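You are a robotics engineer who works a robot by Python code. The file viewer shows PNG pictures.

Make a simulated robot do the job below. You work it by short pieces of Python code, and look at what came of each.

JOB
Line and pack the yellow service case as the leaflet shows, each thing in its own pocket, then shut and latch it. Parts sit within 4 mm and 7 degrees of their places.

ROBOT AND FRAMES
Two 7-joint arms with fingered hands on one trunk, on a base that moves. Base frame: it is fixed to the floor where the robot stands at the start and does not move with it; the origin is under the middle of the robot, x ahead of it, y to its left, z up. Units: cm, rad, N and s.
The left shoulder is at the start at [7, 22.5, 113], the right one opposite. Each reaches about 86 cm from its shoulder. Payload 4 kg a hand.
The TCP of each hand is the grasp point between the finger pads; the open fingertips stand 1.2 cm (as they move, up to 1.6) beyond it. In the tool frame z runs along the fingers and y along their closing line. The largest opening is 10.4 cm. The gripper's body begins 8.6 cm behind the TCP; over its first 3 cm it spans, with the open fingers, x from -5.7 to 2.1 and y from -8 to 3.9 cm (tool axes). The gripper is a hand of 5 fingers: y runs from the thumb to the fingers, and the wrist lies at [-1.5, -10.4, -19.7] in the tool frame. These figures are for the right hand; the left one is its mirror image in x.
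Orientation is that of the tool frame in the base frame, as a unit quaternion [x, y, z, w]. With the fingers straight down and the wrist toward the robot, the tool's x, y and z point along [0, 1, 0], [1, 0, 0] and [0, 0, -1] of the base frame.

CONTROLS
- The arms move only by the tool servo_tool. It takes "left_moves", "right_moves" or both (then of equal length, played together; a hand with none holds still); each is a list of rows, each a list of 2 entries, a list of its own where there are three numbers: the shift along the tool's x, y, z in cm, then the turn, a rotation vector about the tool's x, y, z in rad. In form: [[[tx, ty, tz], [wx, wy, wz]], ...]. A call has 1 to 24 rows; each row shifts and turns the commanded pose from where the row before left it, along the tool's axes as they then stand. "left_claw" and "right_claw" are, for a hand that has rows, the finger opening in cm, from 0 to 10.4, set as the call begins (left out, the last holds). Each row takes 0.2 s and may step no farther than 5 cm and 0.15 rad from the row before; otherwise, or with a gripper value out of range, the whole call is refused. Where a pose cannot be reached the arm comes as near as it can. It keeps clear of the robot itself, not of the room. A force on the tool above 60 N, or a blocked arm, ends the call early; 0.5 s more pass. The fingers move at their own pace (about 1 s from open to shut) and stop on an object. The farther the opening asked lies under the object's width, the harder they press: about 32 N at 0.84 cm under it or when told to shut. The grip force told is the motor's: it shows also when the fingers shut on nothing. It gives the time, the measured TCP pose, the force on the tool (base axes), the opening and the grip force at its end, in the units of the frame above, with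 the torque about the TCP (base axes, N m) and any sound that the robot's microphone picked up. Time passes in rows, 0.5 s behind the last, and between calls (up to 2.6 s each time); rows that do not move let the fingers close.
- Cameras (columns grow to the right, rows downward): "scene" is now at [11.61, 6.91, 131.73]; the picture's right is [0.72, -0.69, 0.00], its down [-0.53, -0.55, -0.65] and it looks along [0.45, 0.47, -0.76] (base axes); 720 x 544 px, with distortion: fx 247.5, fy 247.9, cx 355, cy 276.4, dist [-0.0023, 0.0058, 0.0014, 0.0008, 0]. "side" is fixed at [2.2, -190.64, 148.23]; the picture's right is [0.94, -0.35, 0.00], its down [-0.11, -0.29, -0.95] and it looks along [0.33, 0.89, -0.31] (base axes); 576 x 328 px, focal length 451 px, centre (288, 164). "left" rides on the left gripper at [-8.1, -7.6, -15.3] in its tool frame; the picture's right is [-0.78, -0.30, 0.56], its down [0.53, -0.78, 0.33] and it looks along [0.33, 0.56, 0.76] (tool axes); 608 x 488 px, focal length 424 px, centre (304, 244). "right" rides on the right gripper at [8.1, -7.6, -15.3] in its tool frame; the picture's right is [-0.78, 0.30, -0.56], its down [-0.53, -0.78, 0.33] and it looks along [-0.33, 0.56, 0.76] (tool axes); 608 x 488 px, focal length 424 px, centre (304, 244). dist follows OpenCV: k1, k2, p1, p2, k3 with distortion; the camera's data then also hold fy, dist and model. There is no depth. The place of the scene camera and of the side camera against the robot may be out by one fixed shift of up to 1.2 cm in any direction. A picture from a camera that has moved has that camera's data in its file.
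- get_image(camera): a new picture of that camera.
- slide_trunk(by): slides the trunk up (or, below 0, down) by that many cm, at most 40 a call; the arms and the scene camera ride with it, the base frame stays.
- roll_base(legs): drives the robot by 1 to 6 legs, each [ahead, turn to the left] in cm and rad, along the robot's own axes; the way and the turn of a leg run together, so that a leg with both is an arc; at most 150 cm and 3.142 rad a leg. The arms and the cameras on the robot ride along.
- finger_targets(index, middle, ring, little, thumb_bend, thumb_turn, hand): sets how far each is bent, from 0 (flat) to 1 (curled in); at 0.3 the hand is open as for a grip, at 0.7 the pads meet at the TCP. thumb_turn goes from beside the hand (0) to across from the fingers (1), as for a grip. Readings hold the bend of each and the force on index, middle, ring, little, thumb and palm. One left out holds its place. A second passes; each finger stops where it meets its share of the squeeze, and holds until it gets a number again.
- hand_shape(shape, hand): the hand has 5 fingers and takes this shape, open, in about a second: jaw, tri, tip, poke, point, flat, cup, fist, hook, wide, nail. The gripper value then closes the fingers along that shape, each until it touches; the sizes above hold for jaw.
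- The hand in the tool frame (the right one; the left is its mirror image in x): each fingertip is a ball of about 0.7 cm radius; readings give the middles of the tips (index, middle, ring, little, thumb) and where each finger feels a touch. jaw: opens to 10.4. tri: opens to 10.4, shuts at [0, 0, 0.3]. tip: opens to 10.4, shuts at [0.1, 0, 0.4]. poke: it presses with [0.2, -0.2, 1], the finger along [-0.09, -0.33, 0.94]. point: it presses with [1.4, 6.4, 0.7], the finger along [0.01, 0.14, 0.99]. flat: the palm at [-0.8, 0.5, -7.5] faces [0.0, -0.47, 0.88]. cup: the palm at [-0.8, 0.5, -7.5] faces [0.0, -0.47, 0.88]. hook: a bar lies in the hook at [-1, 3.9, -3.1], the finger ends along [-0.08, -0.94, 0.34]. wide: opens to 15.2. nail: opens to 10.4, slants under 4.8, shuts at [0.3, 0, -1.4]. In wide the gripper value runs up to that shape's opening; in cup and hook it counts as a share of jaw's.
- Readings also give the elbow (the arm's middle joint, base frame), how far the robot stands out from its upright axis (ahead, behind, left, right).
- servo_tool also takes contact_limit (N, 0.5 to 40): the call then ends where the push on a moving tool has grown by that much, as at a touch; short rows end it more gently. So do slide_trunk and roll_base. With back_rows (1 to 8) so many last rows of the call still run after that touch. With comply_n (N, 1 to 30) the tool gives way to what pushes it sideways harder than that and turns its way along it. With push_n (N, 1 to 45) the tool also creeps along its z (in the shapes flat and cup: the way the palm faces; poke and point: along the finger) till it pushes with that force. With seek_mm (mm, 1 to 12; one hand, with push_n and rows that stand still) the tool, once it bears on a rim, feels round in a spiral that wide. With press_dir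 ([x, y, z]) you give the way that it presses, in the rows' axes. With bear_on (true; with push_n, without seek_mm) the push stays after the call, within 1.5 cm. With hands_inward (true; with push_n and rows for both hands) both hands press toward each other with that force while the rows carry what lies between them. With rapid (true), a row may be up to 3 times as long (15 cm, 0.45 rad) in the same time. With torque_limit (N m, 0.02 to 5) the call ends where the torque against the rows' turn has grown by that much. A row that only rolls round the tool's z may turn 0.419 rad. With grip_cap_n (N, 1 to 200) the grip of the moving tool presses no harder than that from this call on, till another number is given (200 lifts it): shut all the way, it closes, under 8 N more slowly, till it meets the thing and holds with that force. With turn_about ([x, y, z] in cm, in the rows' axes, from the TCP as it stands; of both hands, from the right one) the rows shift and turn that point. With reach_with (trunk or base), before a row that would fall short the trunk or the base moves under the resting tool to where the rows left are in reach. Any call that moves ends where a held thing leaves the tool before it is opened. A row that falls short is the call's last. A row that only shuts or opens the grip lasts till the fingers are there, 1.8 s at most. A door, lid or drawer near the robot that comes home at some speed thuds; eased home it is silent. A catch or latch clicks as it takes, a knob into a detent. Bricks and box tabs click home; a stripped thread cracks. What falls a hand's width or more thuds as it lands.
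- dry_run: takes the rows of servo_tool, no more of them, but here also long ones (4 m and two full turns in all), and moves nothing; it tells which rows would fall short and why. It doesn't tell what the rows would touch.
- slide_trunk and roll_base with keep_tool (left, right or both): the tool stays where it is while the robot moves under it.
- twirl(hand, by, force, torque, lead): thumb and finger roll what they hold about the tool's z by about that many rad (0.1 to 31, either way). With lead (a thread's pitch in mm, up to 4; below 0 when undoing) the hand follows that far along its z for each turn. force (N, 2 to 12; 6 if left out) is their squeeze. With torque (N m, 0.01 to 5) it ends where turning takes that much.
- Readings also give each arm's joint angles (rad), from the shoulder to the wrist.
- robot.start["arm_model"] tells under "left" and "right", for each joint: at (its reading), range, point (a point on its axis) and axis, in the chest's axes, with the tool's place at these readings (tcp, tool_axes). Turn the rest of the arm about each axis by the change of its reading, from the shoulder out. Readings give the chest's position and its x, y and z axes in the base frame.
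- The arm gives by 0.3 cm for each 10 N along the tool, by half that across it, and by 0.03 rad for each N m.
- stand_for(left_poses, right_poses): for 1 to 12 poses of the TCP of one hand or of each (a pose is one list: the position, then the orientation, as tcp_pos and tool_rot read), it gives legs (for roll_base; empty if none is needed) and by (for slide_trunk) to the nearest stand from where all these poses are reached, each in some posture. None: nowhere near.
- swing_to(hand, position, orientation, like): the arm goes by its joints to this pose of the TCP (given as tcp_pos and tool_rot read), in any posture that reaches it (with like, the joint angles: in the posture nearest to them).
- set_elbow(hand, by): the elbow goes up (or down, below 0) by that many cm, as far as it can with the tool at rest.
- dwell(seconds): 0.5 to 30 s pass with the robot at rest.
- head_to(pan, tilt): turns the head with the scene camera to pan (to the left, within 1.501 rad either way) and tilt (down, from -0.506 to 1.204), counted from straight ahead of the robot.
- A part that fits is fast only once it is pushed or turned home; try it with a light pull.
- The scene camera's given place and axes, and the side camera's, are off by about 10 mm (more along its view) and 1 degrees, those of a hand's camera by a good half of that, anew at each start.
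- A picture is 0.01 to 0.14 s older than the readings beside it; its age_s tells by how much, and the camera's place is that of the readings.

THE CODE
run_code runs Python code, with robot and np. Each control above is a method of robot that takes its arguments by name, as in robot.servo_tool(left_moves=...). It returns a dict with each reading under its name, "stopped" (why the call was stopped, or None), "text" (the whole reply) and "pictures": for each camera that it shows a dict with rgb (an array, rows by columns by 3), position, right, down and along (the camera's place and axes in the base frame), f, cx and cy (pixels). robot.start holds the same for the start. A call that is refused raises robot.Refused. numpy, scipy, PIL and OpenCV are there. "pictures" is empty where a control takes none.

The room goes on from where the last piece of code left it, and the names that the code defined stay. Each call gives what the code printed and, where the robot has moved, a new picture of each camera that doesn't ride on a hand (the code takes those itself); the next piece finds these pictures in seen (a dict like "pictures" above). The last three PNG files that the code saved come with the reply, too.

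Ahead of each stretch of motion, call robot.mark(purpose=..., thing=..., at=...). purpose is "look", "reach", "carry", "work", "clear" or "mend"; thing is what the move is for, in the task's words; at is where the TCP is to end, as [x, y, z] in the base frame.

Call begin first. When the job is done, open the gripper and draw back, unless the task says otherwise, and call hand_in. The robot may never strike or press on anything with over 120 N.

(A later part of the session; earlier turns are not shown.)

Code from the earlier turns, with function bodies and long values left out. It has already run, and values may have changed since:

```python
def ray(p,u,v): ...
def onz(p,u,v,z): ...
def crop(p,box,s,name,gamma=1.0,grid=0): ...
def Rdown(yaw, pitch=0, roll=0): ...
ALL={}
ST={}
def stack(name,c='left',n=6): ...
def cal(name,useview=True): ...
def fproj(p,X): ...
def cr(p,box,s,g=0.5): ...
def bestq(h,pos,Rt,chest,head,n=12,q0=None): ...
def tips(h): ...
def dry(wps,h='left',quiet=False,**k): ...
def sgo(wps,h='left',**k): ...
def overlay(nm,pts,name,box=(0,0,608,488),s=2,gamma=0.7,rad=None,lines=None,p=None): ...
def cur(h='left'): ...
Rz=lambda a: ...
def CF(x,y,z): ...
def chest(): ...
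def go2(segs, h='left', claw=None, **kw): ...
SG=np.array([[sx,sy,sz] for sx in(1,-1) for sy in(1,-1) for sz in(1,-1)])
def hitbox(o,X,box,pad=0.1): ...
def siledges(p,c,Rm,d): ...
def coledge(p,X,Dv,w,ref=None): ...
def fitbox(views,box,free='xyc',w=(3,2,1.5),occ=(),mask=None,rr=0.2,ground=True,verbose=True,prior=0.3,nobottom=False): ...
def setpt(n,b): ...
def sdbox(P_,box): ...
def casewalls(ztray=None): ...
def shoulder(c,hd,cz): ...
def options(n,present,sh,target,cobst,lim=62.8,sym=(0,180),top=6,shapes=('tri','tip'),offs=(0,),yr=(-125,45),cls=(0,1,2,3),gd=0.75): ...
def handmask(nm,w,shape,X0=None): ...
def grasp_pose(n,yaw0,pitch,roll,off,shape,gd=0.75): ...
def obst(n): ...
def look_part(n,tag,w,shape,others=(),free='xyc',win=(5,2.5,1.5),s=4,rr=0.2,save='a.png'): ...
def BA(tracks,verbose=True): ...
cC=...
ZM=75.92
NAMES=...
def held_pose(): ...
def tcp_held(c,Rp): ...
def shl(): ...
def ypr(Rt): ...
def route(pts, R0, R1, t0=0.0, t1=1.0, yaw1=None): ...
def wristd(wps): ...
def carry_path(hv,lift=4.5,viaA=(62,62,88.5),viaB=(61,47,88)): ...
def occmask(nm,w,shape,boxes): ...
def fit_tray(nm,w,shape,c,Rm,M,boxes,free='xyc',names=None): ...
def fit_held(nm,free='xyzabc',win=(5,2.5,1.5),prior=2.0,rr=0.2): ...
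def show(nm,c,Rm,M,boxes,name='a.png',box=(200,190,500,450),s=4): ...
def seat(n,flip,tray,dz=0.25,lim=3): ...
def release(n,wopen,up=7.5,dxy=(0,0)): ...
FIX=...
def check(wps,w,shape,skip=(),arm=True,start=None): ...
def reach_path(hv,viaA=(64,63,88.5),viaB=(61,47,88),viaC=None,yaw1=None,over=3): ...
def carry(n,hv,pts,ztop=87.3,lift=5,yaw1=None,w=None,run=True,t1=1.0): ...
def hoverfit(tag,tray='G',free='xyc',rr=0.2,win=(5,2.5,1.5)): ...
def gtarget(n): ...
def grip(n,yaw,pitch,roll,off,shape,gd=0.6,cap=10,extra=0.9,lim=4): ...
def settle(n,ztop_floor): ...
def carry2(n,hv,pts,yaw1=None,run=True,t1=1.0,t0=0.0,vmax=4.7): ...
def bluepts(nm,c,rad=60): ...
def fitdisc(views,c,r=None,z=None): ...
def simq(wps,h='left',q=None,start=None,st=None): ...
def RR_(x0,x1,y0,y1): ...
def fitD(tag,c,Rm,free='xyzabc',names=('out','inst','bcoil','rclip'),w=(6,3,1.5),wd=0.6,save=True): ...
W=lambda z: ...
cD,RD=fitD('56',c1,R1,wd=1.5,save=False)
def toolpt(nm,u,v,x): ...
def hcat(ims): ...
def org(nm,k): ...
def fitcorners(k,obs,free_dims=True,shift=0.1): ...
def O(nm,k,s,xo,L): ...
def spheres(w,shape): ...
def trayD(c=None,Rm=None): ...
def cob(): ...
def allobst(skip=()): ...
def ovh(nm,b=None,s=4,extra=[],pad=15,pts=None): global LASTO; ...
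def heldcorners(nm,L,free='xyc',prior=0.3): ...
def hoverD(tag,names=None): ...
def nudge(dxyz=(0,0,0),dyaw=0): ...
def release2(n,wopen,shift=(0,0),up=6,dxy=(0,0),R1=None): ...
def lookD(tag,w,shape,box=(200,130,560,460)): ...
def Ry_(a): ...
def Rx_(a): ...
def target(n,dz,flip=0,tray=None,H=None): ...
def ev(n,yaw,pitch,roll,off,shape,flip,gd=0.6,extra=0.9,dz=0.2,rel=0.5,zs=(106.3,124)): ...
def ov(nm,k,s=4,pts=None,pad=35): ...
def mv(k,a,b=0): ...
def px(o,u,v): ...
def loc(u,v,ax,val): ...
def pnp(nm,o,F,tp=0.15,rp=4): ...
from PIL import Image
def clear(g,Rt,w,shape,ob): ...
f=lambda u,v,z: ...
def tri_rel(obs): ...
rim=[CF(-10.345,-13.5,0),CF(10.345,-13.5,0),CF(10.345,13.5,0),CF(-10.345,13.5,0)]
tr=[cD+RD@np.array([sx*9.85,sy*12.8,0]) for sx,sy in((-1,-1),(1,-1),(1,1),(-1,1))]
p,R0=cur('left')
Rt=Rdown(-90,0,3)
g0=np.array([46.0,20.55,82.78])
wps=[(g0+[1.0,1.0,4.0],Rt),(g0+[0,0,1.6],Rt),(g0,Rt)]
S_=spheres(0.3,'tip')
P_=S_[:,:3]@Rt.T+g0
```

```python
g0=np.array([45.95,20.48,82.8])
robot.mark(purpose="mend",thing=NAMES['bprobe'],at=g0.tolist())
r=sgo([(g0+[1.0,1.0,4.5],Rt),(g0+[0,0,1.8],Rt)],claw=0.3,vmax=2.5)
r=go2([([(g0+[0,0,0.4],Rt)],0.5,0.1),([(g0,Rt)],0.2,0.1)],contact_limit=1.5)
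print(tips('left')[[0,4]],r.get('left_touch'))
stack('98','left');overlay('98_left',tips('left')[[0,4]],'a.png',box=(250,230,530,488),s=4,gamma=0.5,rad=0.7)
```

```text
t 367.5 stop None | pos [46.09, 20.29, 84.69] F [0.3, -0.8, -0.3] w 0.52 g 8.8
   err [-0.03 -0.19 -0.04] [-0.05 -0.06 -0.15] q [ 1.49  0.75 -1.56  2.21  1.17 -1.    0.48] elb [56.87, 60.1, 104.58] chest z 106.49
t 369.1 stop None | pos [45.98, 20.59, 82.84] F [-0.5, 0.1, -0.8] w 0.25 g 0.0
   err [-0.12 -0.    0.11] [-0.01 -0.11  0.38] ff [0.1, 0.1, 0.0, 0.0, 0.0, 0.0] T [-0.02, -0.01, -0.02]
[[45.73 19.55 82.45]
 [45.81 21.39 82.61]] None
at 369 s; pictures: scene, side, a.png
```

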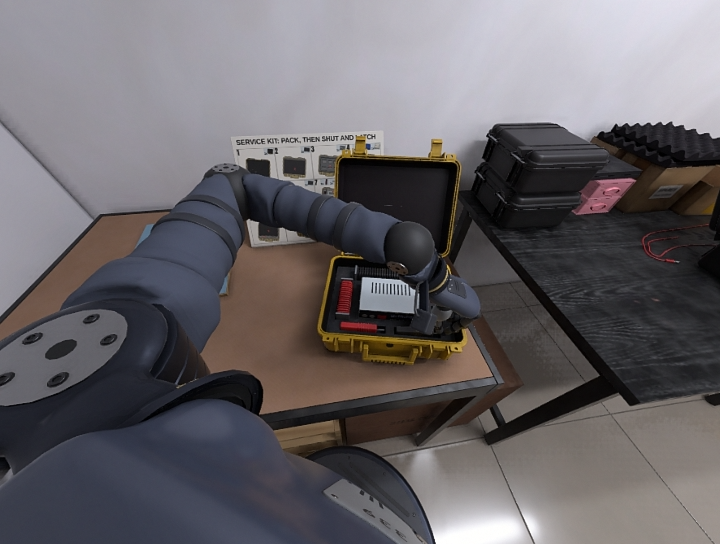

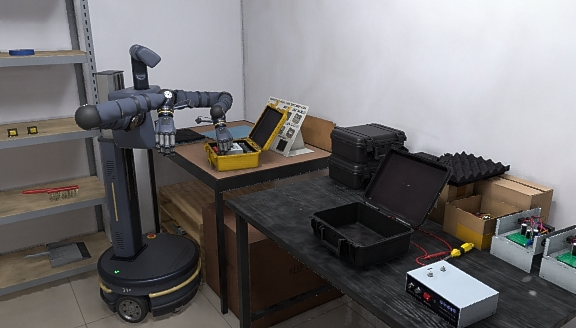

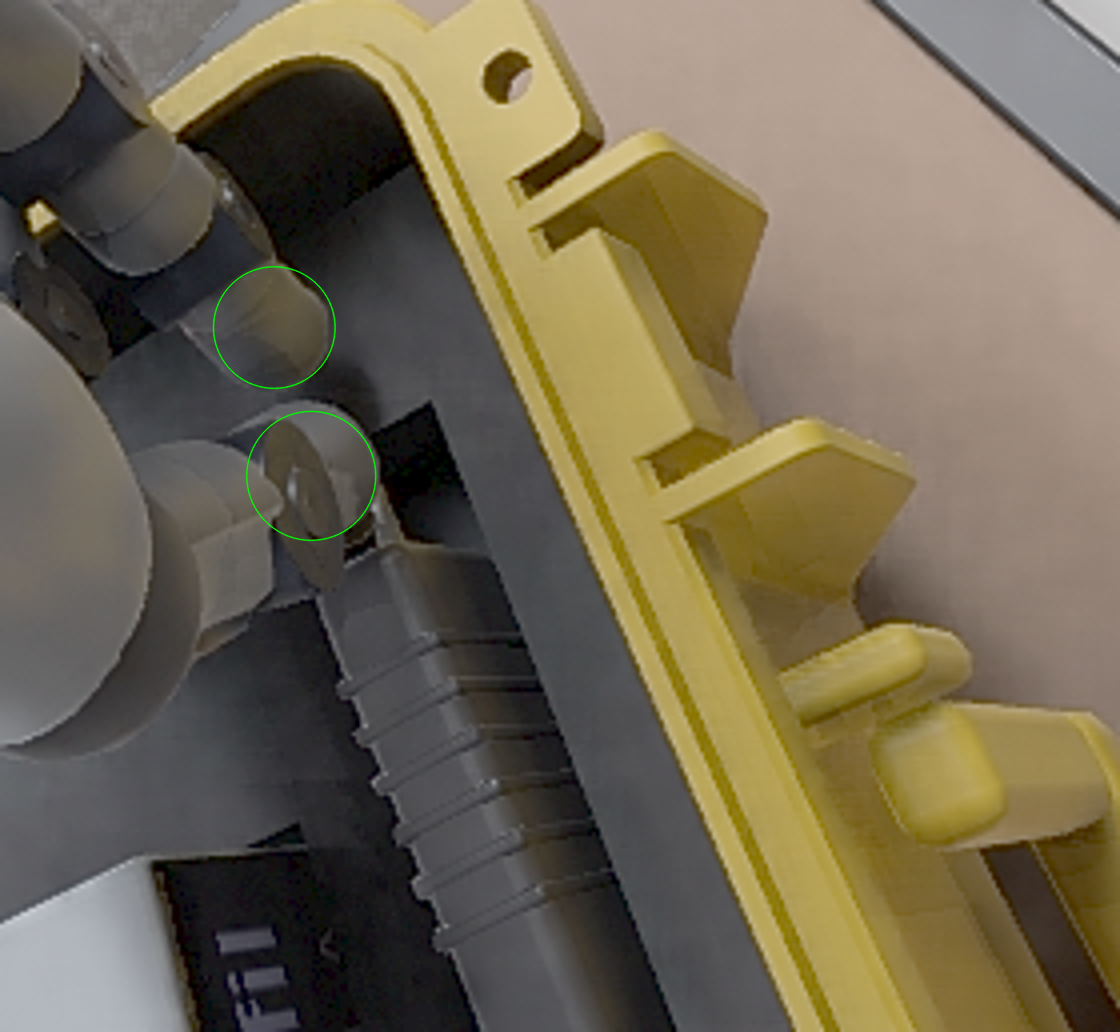

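```python
p,Rt=cur('left')
tg=p+[0.1,0.8,-0.2]
robot.mark(purpose="mend",thing=NAMES['bprobe'],at=tg.tolist())
r=go2([([(p+[0.1,0.25,-0.17],Rt)],0.25,0.1),([(tg,Rt)],0.14,0.1)],contact_limit=1.5)
print(tips('left')[[0,4]],r.get('left_touch'))
stack('99','left');overlay('99_left',tips('left')[[0,4]],'a.png',box=(250,230,530,488),s=4,gamma=0.5,rad=0.7)
```

```text
t 371.2 stop stopped in row 6 (left hand): the force on the tool changed by as much as was asked; the commanded pose now lies on the row's line, as far along as the tool got | pos [46.1, 21.23, 82.69] F [-0.6, -2.1, 0.6] w 0.17 g 0.0
   err [ 0.05 -0.09 -0.12] [-0.01  0.02 -0.06] ff [0.0, 0.0, 0.0, 0.0, 1.9, 0.1] T [0.01, 0.0, 0.02]
[[45.87 20.25 82.13]
 [45.98 22.01 82.25]] [None, None, None, None, [-0.33, -1.63, 0.58]]
at 371 s; pictures: scene, side, a.png
```

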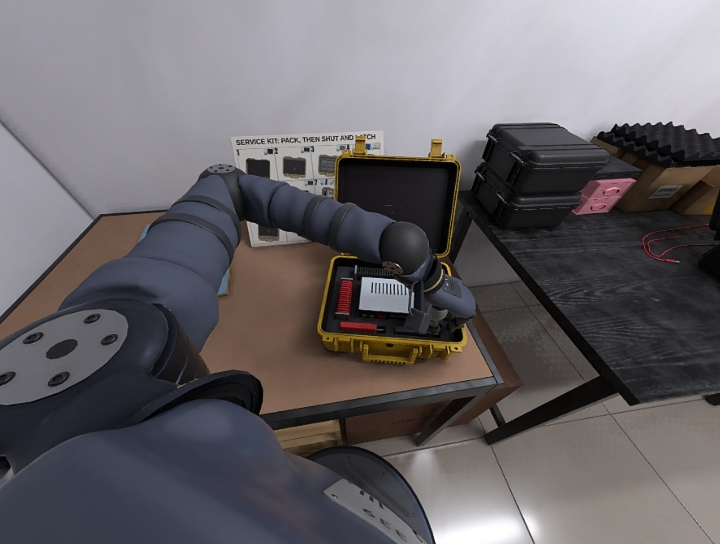

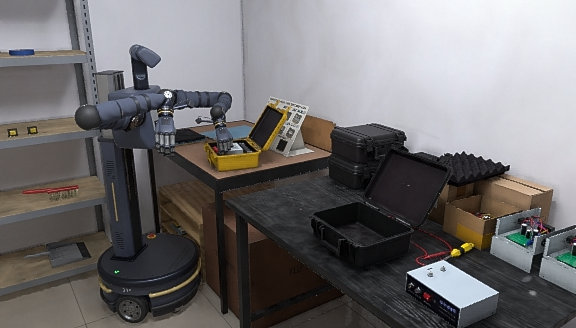

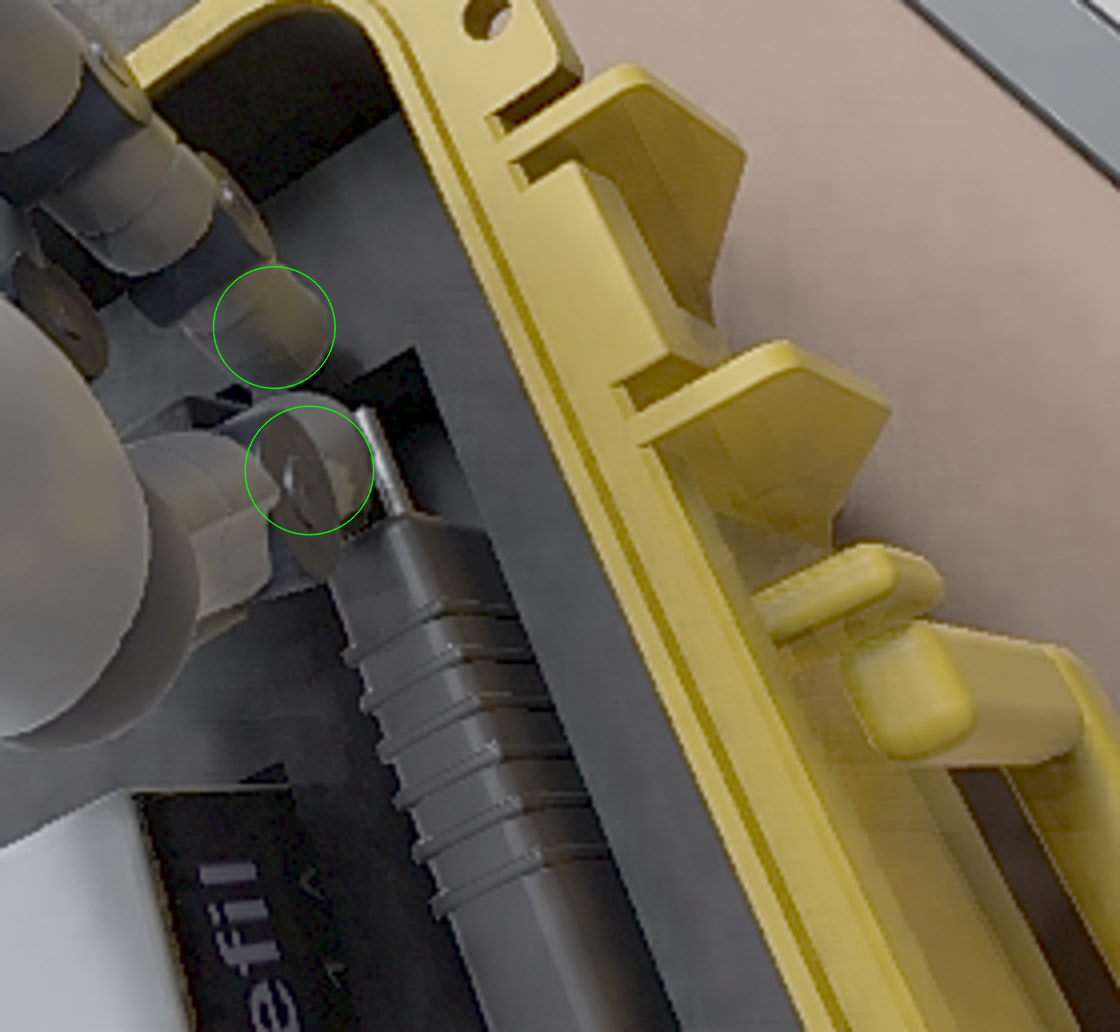

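```python
fc=np.array([34.1,89.8,78.0])
for k,pp in ALL.items():
    try:
        pc=cal(k);dep=(fc-pc['position'])@pc['along']
        if dep>5:
            u=fproj(pc,fc)[0];H,W=pc['rgb'].shape[:2]
            if 0<u[0]<W and 0<u[1]<H and 'side' not in k: print(k,u.round(),round(dep),pc['position'].round())
    except Exception as e: print(k,'err',e)
print(FIX)
```

```text
0_scene [243. 216.] 91 [ 10.   6. 132.]
1_scene [411. 239.] 98 [  5.   9. 133.]
2_scene [ 48. 430.] 48 [ 11.  34. 133.]
3_scene [183. 326.] 61 [ 15.  41. 132.]
4_scene [183. 327.] 61 [ 15.  41. 132.]
5_scene [262. 293.] 68 [ 14.  45. 132.]
6_scene [262. 293.] 69 [ 14.  45. 132.]
7_scene [310. 284.] 71 [ 12.  47. 132.]
7_right [ 34. 300.] 33 [ 39.  77. 114.]
8_right [ 99. 455.] 25 [45. 68. 96.]
8_scene [310. 284.] 71 [ 12.  47. 132.]
9_right [200. 298.] 31 [46. 63. 90.]
9_scene [310. 284.] 71 [ 12.  47. 132.]
10_right [202. 295.] 31 [46. 63. 90.]
11_right [228. 236.] 37 [47. 61. 97.]
11_scene [310. 284.] 71 [ 12.  47. 132.]
12_scene [310. 284.] 71 [ 13.  47. 133.]
13_scene [310. 284.] 71 [ 12.  47. 133.]
14_scene [310. 284.] 71 [ 12.  47. 132.]
15_scene [184. 326.] 62 [ 15.  41. 132.]
16_left [377. 346.] 24 [ 29.  80. 100.]
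17_left [350. 333.] 22 [28. 80. 97.]
18_left [351. 333.] 22 [28. 80. 97.]
19_scene [207. 349.] 71 [ 15.  41. 145.]
16b_scene [207. 349.] 71 [ 15.  41. 145.]
20_scene [207. 350.] 71 [ 15.  41. 145.]
21_scene [207. 350.] 71 [ 15.  41. 145.]
22_scene [ 78. 368.] 47 [ 19.  36. 125.]
23_scene [ 78. 368.] 47 [ 19.  36. 125.]
46_left [444. 424.] 24 [ 35.  82. 104.]
46_scene [140. 397.] 61 [ 19.  37. 143.]
47_left [403. 449.] 19 [34. 82. 98.]
48_left [385. 454.] 17 [34. 82. 96.]
49_left [385. 453.] 17 [34. 82. 96.]
50_left [421. 455.] 20 [34. 82. 99.]
51_scene [139. 397.] 60 [ 19.  37. 143.]
52_scene [139. 397.] 60 [ 19.  36. 143.]
53_scene [140. 397.] 61 [ 19.  36. 143.]
54_scene [140. 397.] 61 [ 19.  36. 143.]
56_scene [140. 397.] 61 [ 19.  36. 143.]
66_scene [ 78. 367.] 47 [ 19.  36. 125.]
67_left [ 61. 331.] 44 [ 79.  80. 100.]
68_left [ 17. 323.] 41 [79. 79. 96.]
69_left [ 57. 330.] 44 [ 80.  79. 100.]
86_scene [ 79. 368.] 47 [ 19.  36. 125.]
87_scene [ 79. 368.] 47 [ 19.  36. 125.]
89_left [106. 192.] 39 [68. 72. 98.]
90_left [ 73. 171.] 35 [67. 73. 95.]
{'leaflet': (array([90.44, 54.24, 86.12]), array([[-0.48,  0.24, -0.84],
       [-0.12, -0.97, -0.21],
       [-0.87,  0.  ,  0.49]]), array([30.06, 42.4 ,  8.  ])), 'table': (array([70. , 60. , 74.4]), array([[1., 0., 0.],
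       [0., 1., 0.],
       [0., 0., 1.]]), array([140., 140.,   2.])), 'lid': (array([72.31, 31.3 , 94.42]), array([[ 0.88, -0.01,  0.48],
       [ 0.01,  1.  ,  0.01],
       [-0.48,  0.  ,  0.88]]), array([ 3.6, 29. , 27. ])), 'stack': (array([34.1, 89.8, 77. ]), array([[ 0.97, -0.24,  0.  ],
       [ 0.24,  0.97,  0.  ],
       [ 0.  ,  0.  ,  1.  ]]), array([20.5, 26. ,  2.2]))}
at 371 s; pictures: none, as the robot has not moved
```

```python
a=cr(cal('89_left'),(0,40,330,330),3,0.5);b=cr(cal('67_left'),(0,170,300,470),3,0.5)
Image.fromarray(hcat([a,b])).save('a.png')
a=cr(cal('56_scene'),(0,280,300,500),4,0.5)
Image.fromarray(a).save('b.png')
a=cr(cal('9_right'),(0,130,450,450),3,0.5)
Image.fromarray(a).save('c.png')
print([k for k in ALL if 'left' not in k])
```

```text
['0_scene', '0_side', '0_right', '1_scene', '2_scene', '2_right', '3_scene', '3_right', '4_scene', '4_side', '5_scene', '5_right', '6_right', '6_scene', '7_scene', '7_right', '8_right', '8_scene', '8_side', '9_right', '9_scene', '10_right', '11_right', '11_scene', '12_right', '12_scene', '13_right', '13_scene', '14_right', '14_scene', '15_scene', '19_scene', '16b_scene', '20_scene', '21_scene', '22_scene', '23_scene', '46_scene', '51_scene', '52_scene', '53_scene', '54_scene', '56_scene', '66_scene', '86_scene', '87_scene']
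at 371 s; pictures: a.png, b.png, c.png
```

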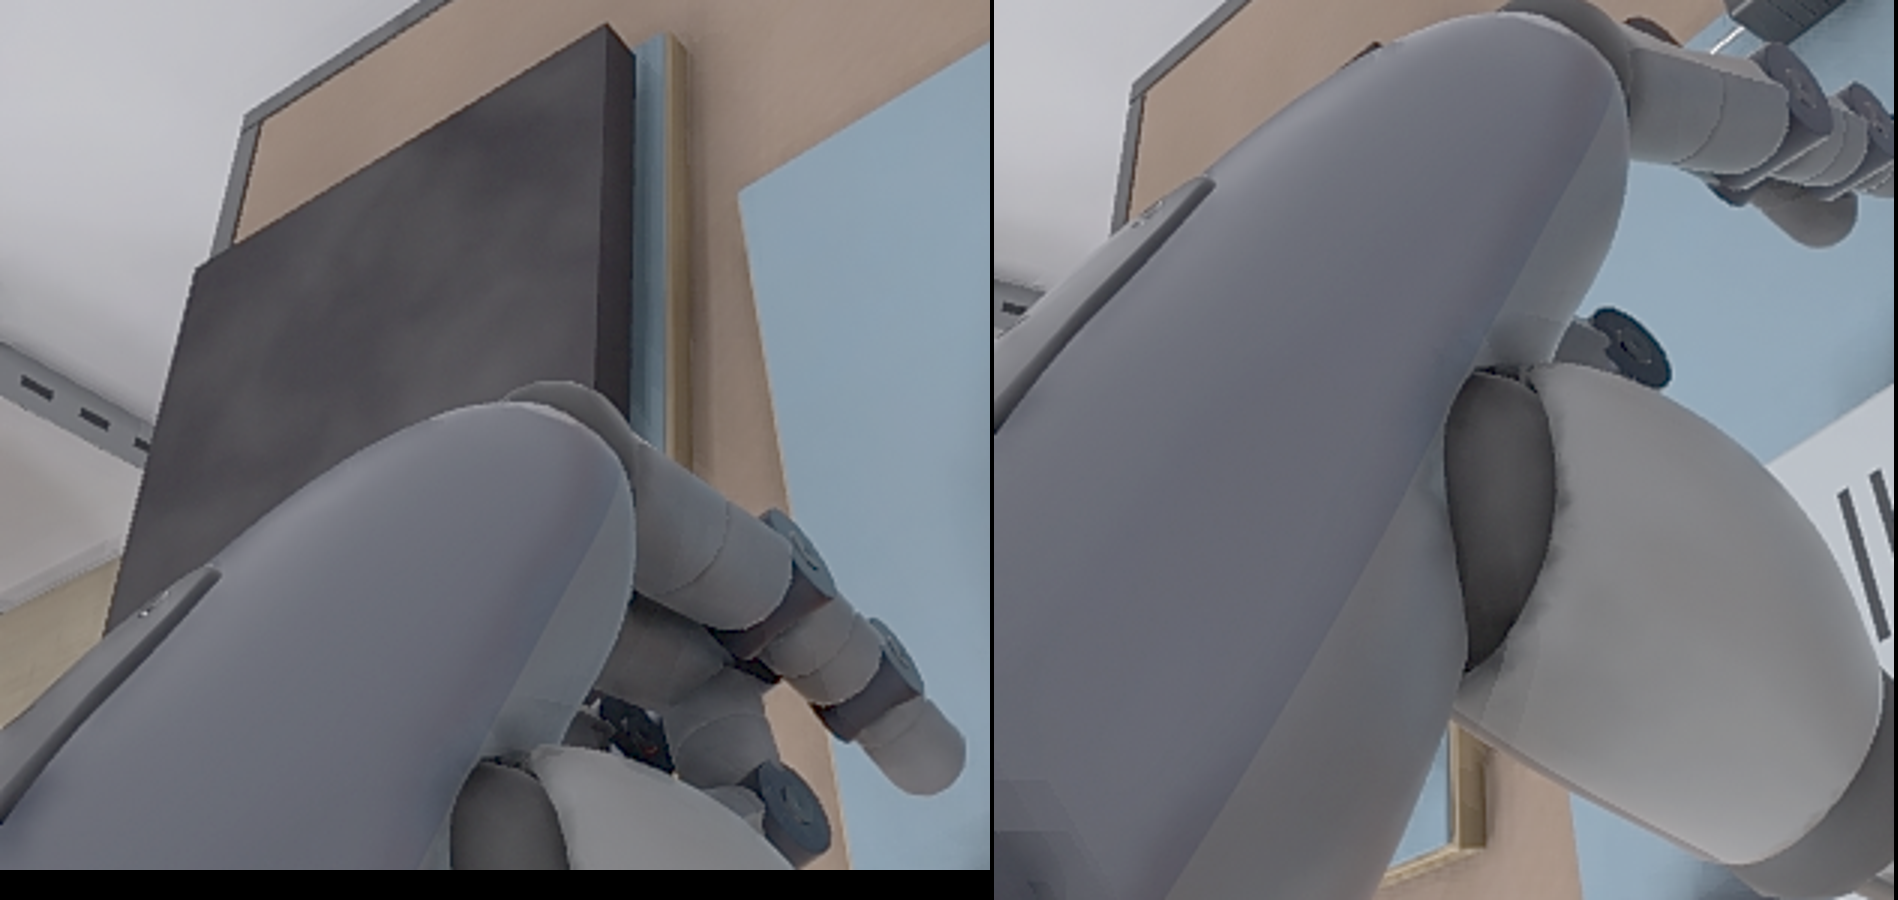

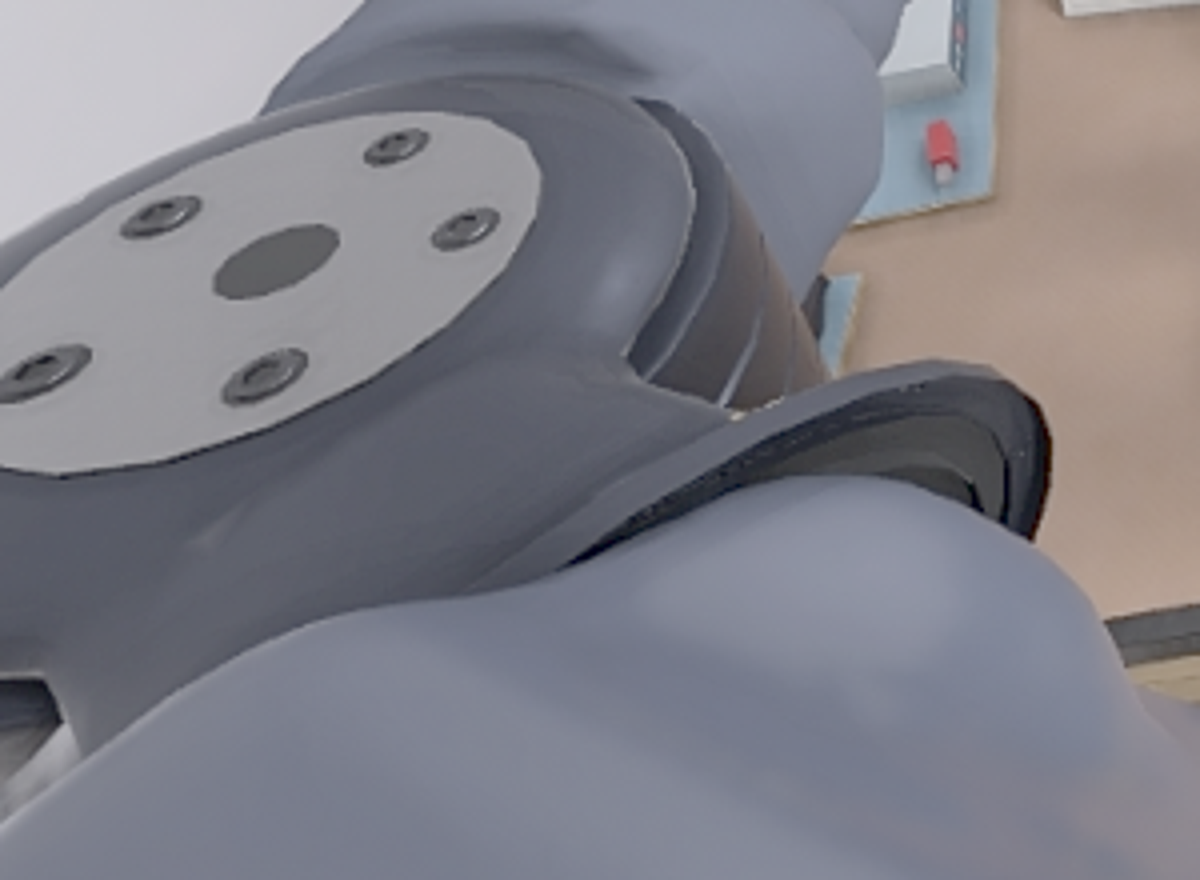

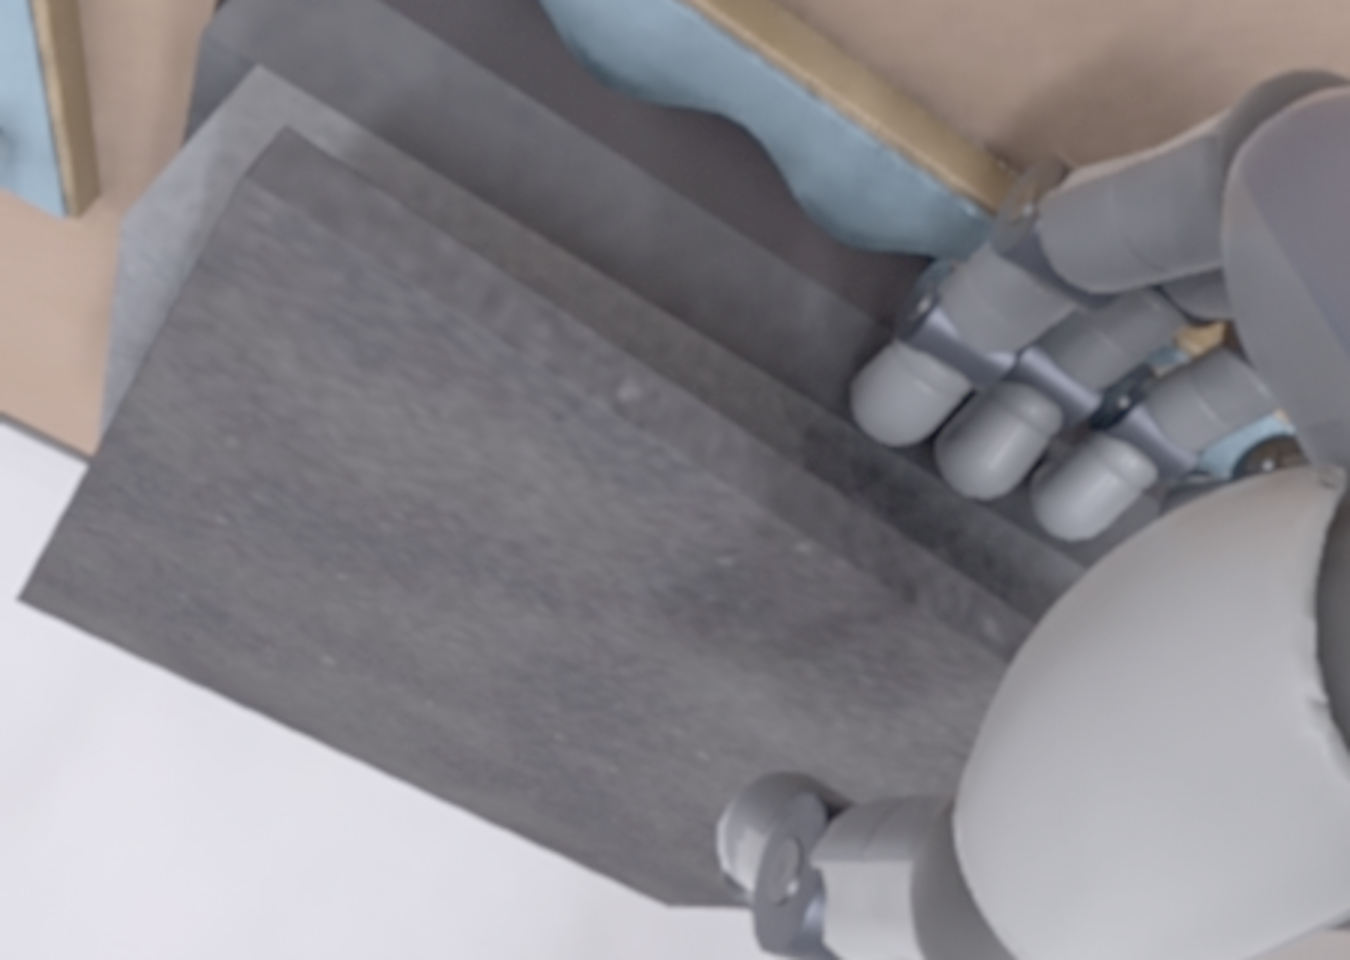

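```python
crop(ALL['89_left'],(170,30,260,120),9,'a.png',0.5,grid=10)
crop(ALL['90_left'],(130,0,240,110),8,'b.png',0.5,grid=10)
crop(ALL['8_right'],(0,130,450,488),3,'c.png',0.5,grid=20)
```

```text
at 371 s; pictures: a.png, b.png, c.png
```

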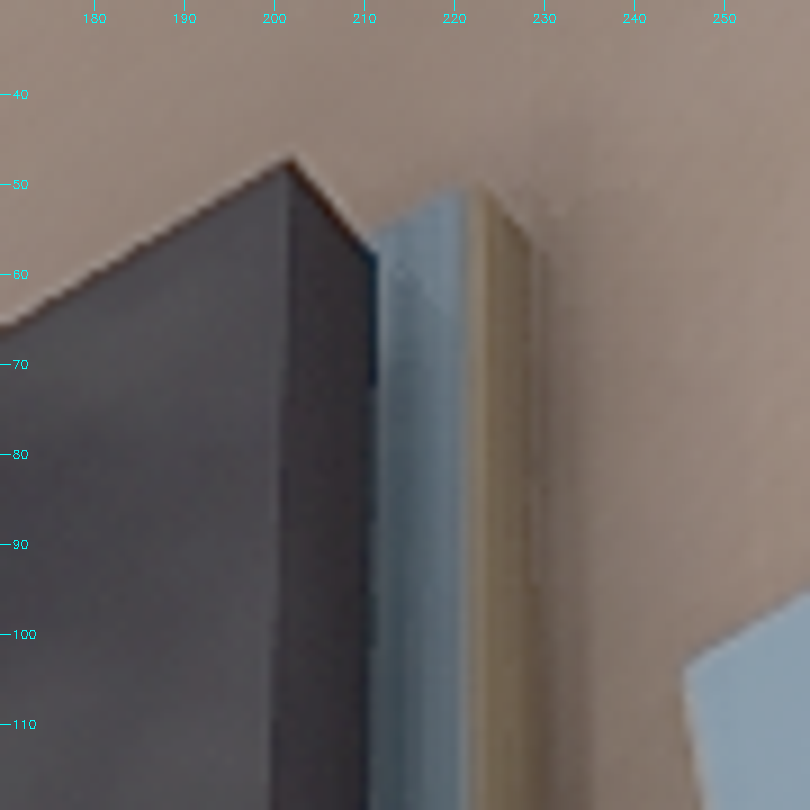

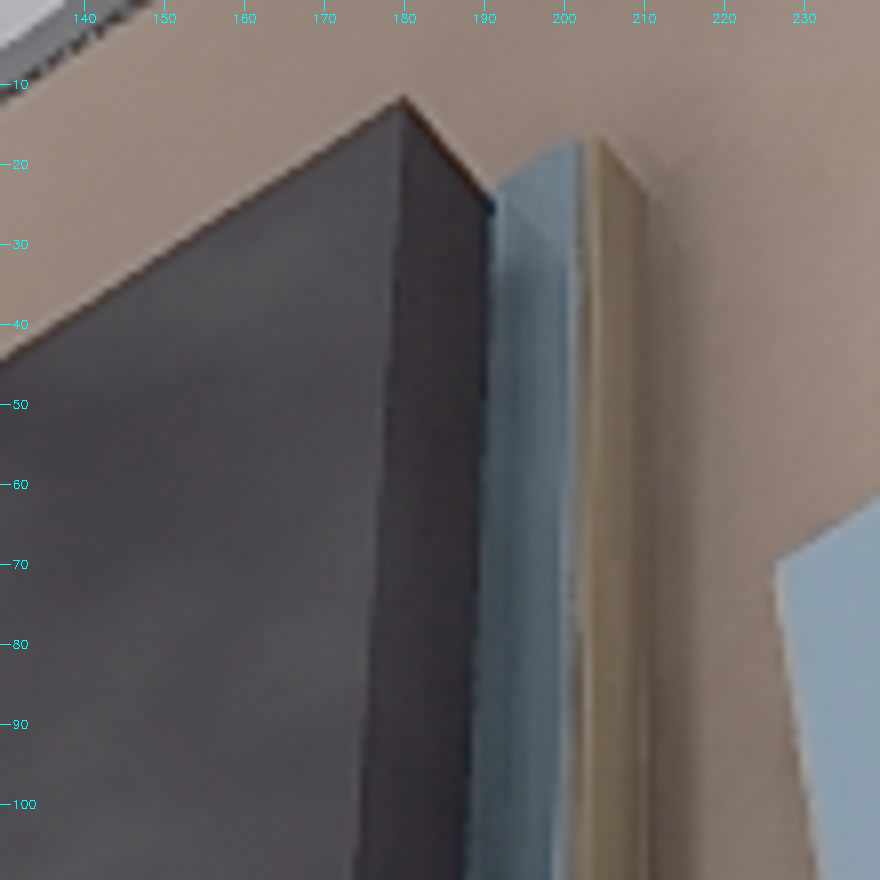

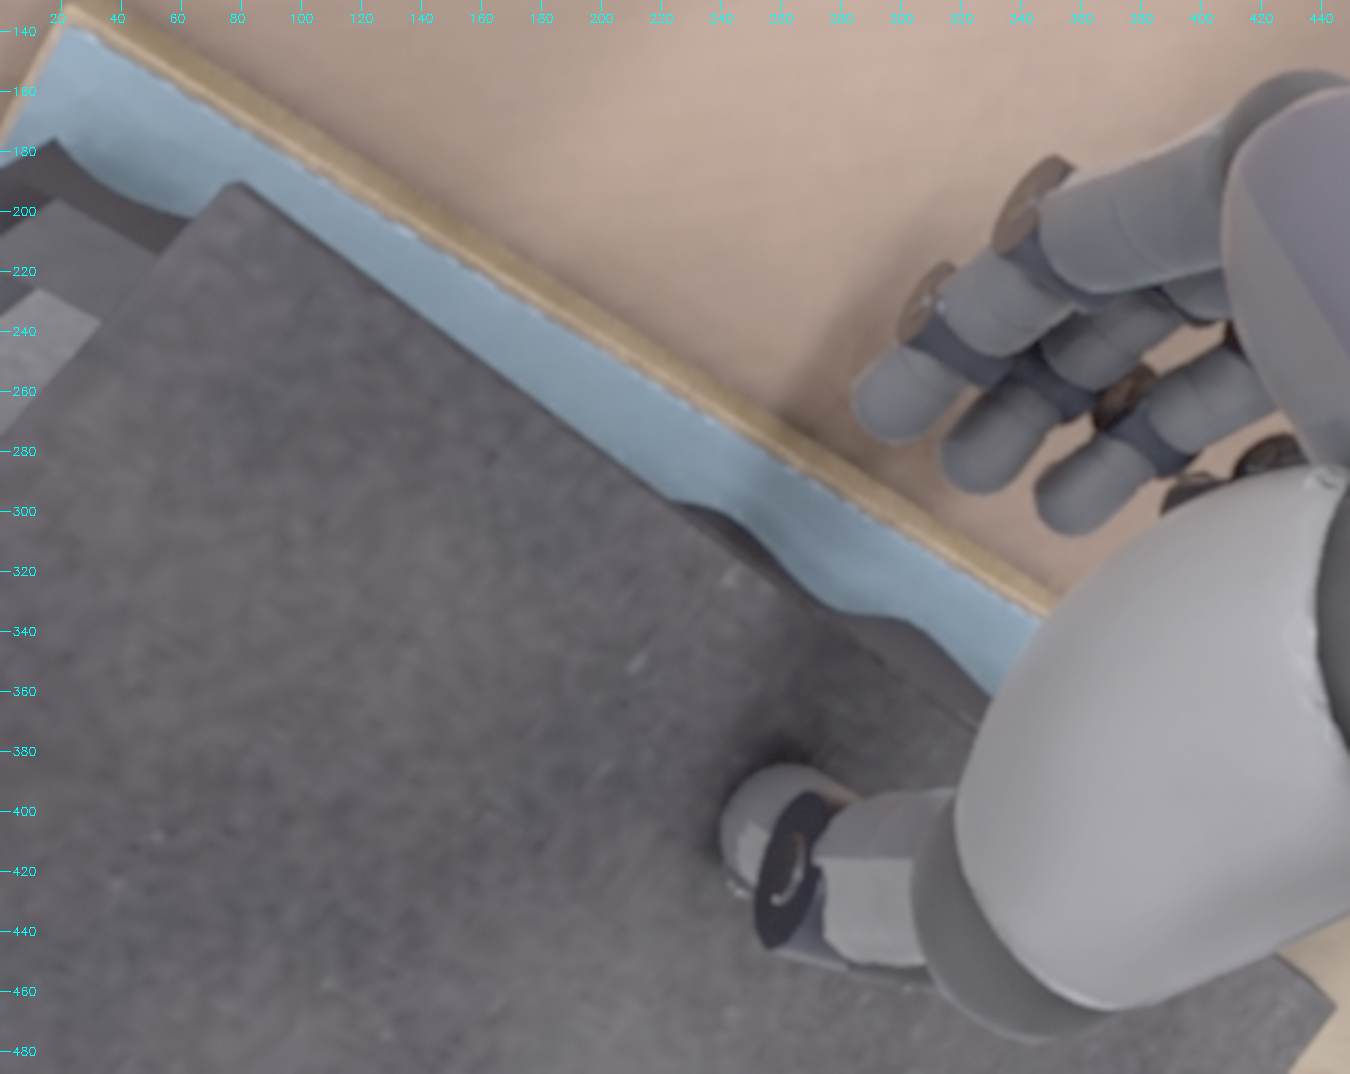

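```python
nn=np.array([.970,.243,0]);mm=np.array([-.243,.970,0])
def vert(nm,bot,top,z0=ZM):
    p=cal(nm);B=onz(p,*bot,z0);o,d=ray(p,*top);t=((B-o)[:2]@d[:2])/(d[:2]@d[:2]);return B,(o+t*d)[2]
print(vert('89_left',(211.5,58),(201.8,47)));print(vert('90_left',(191.5,25.5),(180,11.2)))
print('mat',vert('89_left',(228.5,56),(222.5,49.7),75.3),vert('90_left',(210.5,23.5),(203.5,16.3),75.3))
p=cal('89_left')
for z in (77.5,77.7,77.9):
    a=onz(p,201.8,47,z);b=onz(p,65,129,z);c=onz(p,198,166,z);d_=onz(p,34.5,250,z)
    print(z,a,b,np.linalg.norm(a-b),np.degrees(np.arctan2(*(a-b)[1::-1])),np.degrees(np.arctan2(*(a-c)[1::-1]))-90,np.degrees(np.arctan2(*(b-d_)[1::-1]))-90)
p=cal('8_right');B=onz(p,17.5,176,ZM);print('back right bottom',B,B@nn,B@mm, a@nn,a@mm)
for uv in ((232,297),(293,335)): print(onz(p,*uv,ZM))
print(robot.start['arm_model'])
```

```text
(array([ 40.57, 105.9 ,  75.92]), np.float64(77.41737481163861))
(array([ 40.75, 105.94,  75.92]), np.float64(77.52182350146285))
mat (array([ 42.25, 106.13,  75.3 ]), np.float64(76.21064174171752)) (array([ 42.53, 106.06,  75.3 ]), np.float64(76.20425230052851))
77.5 [ 40.66 105.75  77.5 ] [ 21.1  100.88  77.5 ] 20.16093540561607 13.974937367247238 14.065306180304916 13.817708940867973
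77.7 [ 40.92 105.43  77.7 ] [ 21.54 100.61  77.7 ] 19.966693544297257 13.974937367247252 14.065306180304901 13.817708940867973
77.9 [ 41.18 105.11  77.9 ] [ 21.99 100.33  77.9 ] 19.772451682978453 13.97493736724726 14.065306180304887 13.817708940867973
back right bottom [47.74 80.55 75.92] 65.88437430789173 66.53000504232793 65.48632799358563 91.94608112067708
[36.42 77.52 75.92]
[32.12 76.59 75.92]
{'left': {'at': [1.14284, 2.1876, -0.84439, 2.15269, 1.92004, -1.08961, 0.09861], 'range': [[-1.15192, 2.96706], [-0.40143, 2.56563], [-2.56563, 2.56563], [0.03491, 2.51327], [-2.86234, 2.86234], [-2.00713, 2.00713], [-3.00197, 3.00197]], 'point': [[6.99, 15.48, 0.01], [6.99, 22.48, 0.01], [1.78, 30.55, 2.39], [-8.72, 50.26, 8.64], [1.06, 51.23, 11.03], [21.78, 49.39, 14.44], [25.1, 49.4, 10.04]], 'axis': [[0.0, -1.0, -0.0002], [0.4149, -0.0002, 0.9099], [0.5263, -0.8156, -0.2402], [0.1827, 0.3844, -0.9049], [-0.983, 0.0871, -0.1615], [-0.0782, -0.9951, -0.0604], [-0.6022, -0.0011, 0.7984]], 'slides': [False, False, False, False, False, False, False], 'tcp': [32.24, 47.92, -5.29], 'tool_axes': [[-0.0003, 1.0, 0.0012], [1.0, 0.0003, 0.0004], [0.0004, 0.0012, -1.0]]}, 'right': {'at': [1.92004, 0.11205, -1.49802, 1.8949, -1.83923, 1.69873, -1.38614], 'range': [[-1.15192, 2.96706], [-0.40143, 2.56563], [-2.56563, 2.56563], [0.03491, 2.51327], [-2.86234, 2.86234], [-2.00713, 2.00713], [-3.00197, 3.00197]], 'point': [[6.99, -15.52, 0.0], [6.99, -22.52, 0.0], [16.23, -23.63, 3.37], [37.96, -24.23, 11.44], [37.58, -14.14, 12.08], [32.91, 6.41, 11.93], [36.21, 6.41, 7.54]], 'axis': [[0.0, -1.0, -0.0002], [0.3423, 0.0002, -0.9396], [0.9337, -0.1118, 0.3402], [-0.3491, -0.0724, 0.9343], [-0.2217, 0.9751, -0.0073], [-0.7853, -0.183, -0.5914], [0.6016, -0.0001, -0.7988]], 'slides': [False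, False, False, False, False, False, False], 'tcp': [43.35, 7.91, -7.8], 'tool_axes': [[0.0005, 1.0, 0.0003], [1.0, -0.0005, -0.0003], [-0.0003, 0.0003, -1.0]]}}
at 371 s; pictures: none, as the robot has not moved
```

```python
cF0=55.6*nn+79.2*mm+[0,0,76.95];yF0=13.9
cF1=np.array([cC[0],cC[1],85.1]);yF1=0.69
def hands(c,yaw,rl=10,rr_=10,half=13.5):
    Rf=Rz(yaw);out={}
    for h,s,ro in(('left',1,rl),('right',-1,rr_)):
        Rt=Rdown(yaw,0,-s*ro*SG)
        tipmid=np.array([0,0,0.35])
        out[h]=(c+Rf@[0,s*half,0]-Rt@tipmid,Rt)
    return out
SG=1
H=hands(cF0,yF0);print(H['left'][1][:,2]@mm)
if H['left'][1][:,2]@mm>0: SG=-1
print(SG,cF0)
base=np.array([6.9,38.4]);print(chest(),ST['right_joint angles'],ST['left_joint angles'],cur('right')[0],ypr(cur('right')[1]))
def evalstand(b,hd,cz,rl,rr_,verbose=False):
    ch=np.array([b[0],b[1],cz])+Rz(hd)@CH0;res={}
    for h in('left','right'):
        q=np.array(ST[h+'_joint angles']);worst=9;E=0;el=[]
        for s in(0,0.33,0.66,1):
            c=cF0*(1-s)+cF1*s+[0,0,3*s];P,Rt=hands(c,yF0*(1-s)+yF1*s,rl,rr_)[h]
            q,e,mg,pt=bestq(h,P,Rt,ch,np.radians(hd),q0=q);worst=min(worst,mg);E=max(E,e);el.append(pt[3])
            if verbose: print(h,s,q.round(2),round(e,2),round(mg,2),pt[3].round(0),'sw',np.linalg.norm(pt[5]-pt[1]).round(1))
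        res[h]=(round(E,2),round(worst,2),el[0].round(0).tolist())
    return res
ch,hd=chest();CH0=Rz(-np.degrees(hd))@(ch-[base[0],base[1],ch[2]]);print(CH0)
for hd in(0,14,25):
  for cz in(106,116,126):
    print(hd,cz,evalstand(base,hd,cz,10,15))
```

```text
-0.17364303793315095
1 [34.69 90.33 76.95]
(array([  6.94,  38.3 , 106.49]), np.float64(-0.5211927499401532)) [2.716, 1.367, -2.354, 2.403, -1.754, 2.0, -1.122] [1.449, 0.784, -1.581, 2.225, 1.107, -0.981, 0.492] [ 18.17 -13.63  96.98] [-98.9   -0.22  -0.41]
[ 0.08 -0.07  0.  ]
0 106 {'left': (np.float64(1.16), np.float64(0.01), [-2.0, 89.0, 110.0]), 'right': (np.float64(5.87), np.float64(0.01), [38.0, 30.0, 89.0])}
0 116 {'left': (np.float64(0.0), np.float64(0.06), [9.0, 93.0, 122.0]), 'right': (np.float64(5.47), np.float64(0.01), [36.0, 30.0, 96.0])}
0 126 {'left': (np.float64(7.09), np.float64(0.01), [14.0, 94.0, 125.0]), 'right': (np.float64(6.59), np.float64(0.01), [34.0, 30.0, 104.0])}
14 106 {'left': (np.float64(0.0), np.float64(0.13), [-6.0, 92.0, 105.0]), 'right': (np.float64(0.99), np.float64(0.01), [42.0, 39.0, 94.0])}
14 116 {'left': (np.float64(0.0), np.float64(0.21), [-1.0, 94.0, 115.0]), 'right': (np.float64(0.54), np.float64(0.01), [39.0, 38.0, 98.0])}
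14 126 {'left': (np.float64(0.0), np.float64(0.41), [5.0, 94.0, 121.0]), 'right': (np.float64(1.81), np.float64(0.01), [38.0, 38.0, 106.0])}
25 106 {'left': (np.float64(0.0), np.float64(0.28), [-7.0, 93.0, 105.0]), 'right': (np.float64(4.26), np.float64(0.01), [47.0, 43.0, 100.0])}
25 116 {'left': (np.float64(0.0), np.float64(0.36), [-3.0, 94.0, 113.0]), 'right': (np.float64(1.79), np.float64(0.01), [45.0, 43.0, 105.0])}
25 126 {'left': (np.float64(0.0), np.float64(0.54), [-1.0, 92.0, 115.0]), 'right': (np.float64(2.56), np.float64(0.01), [41.0, 44.0, 111.0])}
at 371 s; pictures: none, as the robot has not moved
```

```python
def hands(c,yaw,rl=10,ry=90,rp=0,rr_=0,half=13.5,lw=0):
    Rf=Rz(yaw);out={}
    Rt=Rdown(yaw,0,-rl);out['left']=(c+Rf@[0,half,0]-Rt@np.array([0,0,0.35]),Rt)
    Rt=Rdown(yaw+ry,rp,rr_);out['right']=(c+Rf@[0,-half,0]-Rt@np.array([-0.25,5.9,0.35]),Rt)
    return out
def evalh(h,b,hd,cz,verbose=False,q=None,**k):
    ch=np.array([b[0],b[1],cz]);q=np.array(ST[h+'_joint angles']) if q is None else q;worst=9;E=0;el=[];sw=[]
    for s in(1,0.66,0.33,0) if h=='right' else (0,0.33,0.66,1):
        c=cF0*(1-s)+cF1*s+[0,0,3*s];P,Rt=hands(c,yF0*(1-s)+yF1*s,**k)[h]
        q,e,mg,pt=bestq(h,P,Rt,ch,np.radians(hd),q0=q);worst=min(worst,mg);E=max(E,e);el.append(pt[3]);sw.append(np.linalg.norm(pt[5]-pt[1]))
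        if verbose: print(h,s,q.round(2),round(e,2),round(mg,2),pt[3].round(0),'sw',np.linalg.norm(pt[5]-pt[1]).round(1))
    return float(round(E,2)),float(round(worst,2)),round(max(sw)),round(min(sw))
for hd in(14,25,35):
  for cz in(110,118,126):
    print(hd,cz,'L',evalh('left',base,hd,cz),[(ry,evalh('right',base,hd,cz,ry=ry,q=np.array([1.9,0.8,-1.5,1.9,-1.5,1.2,-0.5]))) for ry in(45,65,90)])
```

```text
14 110 L (0.0, 0.15, 47, 28) [(45, (27.28, 0.01, 28, 24)), (65, (25.66, 0.01, 33, 25)), (90, (14.33, 0.01, 51, 26))]
14 118 L (0.0, 0.25, 50, 31) [(45, (0.0, 0.03, 50, 24)), (65, (29.89, 0.01, 34, 28)), (90, (29.5, 0.01, 41, 31))]
14 126 L (0.0, 0.41, 54, 35) [(45, (0.3, 0.01, 54, 30)), (65, (34.78, 0.01, 37, 30)), (90, (9.96, 0.01, 56, 37))]
25 110 L (0.0, 0.3, 49, 32) [(45, (21.99, 0.01, 30, 24)), (65, (20.0, 0.01, 31, 24)), (90, (19.12, 0.01, 38, 29))]
25 118 L (0.0, 0.39, 52, 35) [(45, (2.32, 0.01, 47, 24)), (65, (0.0, 0.04, 47, 25)), (90, (23.7, 0.01, 39, 31))]
25 126 L (0.0, 0.54, 55, 39) [(45, (1.04, 0.01, 51, 27)), (65, (0.0, 0.09, 51, 30)), (90, (29.05, 0.01, 42, 34))]
35 110 L (0.0, 0.37, 51, 36) [(45, (17.14, 0.01, 30, 24)), (65, (14.8, 0.01, 32, 24)), (90, (13.43, 0.01, 37, 26))]
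35 118 L (0.0, 0.37, 54, 39) [(45, (4.12, 0.01, 44, 24)), (65, (0.87, 0.01, 44, 24)), (90, (18.38, 0.01, 38, 29))]
35 126 L (0.0, 0.38, 57, 42) [(45, (1.67, 0.01, 49, 25)), (65, (0.0, 0.01, 48, 28)), (90, (24.07, 0.01, 41, 33))]
at 371 s; pictures: none, as the robot has not moved
```

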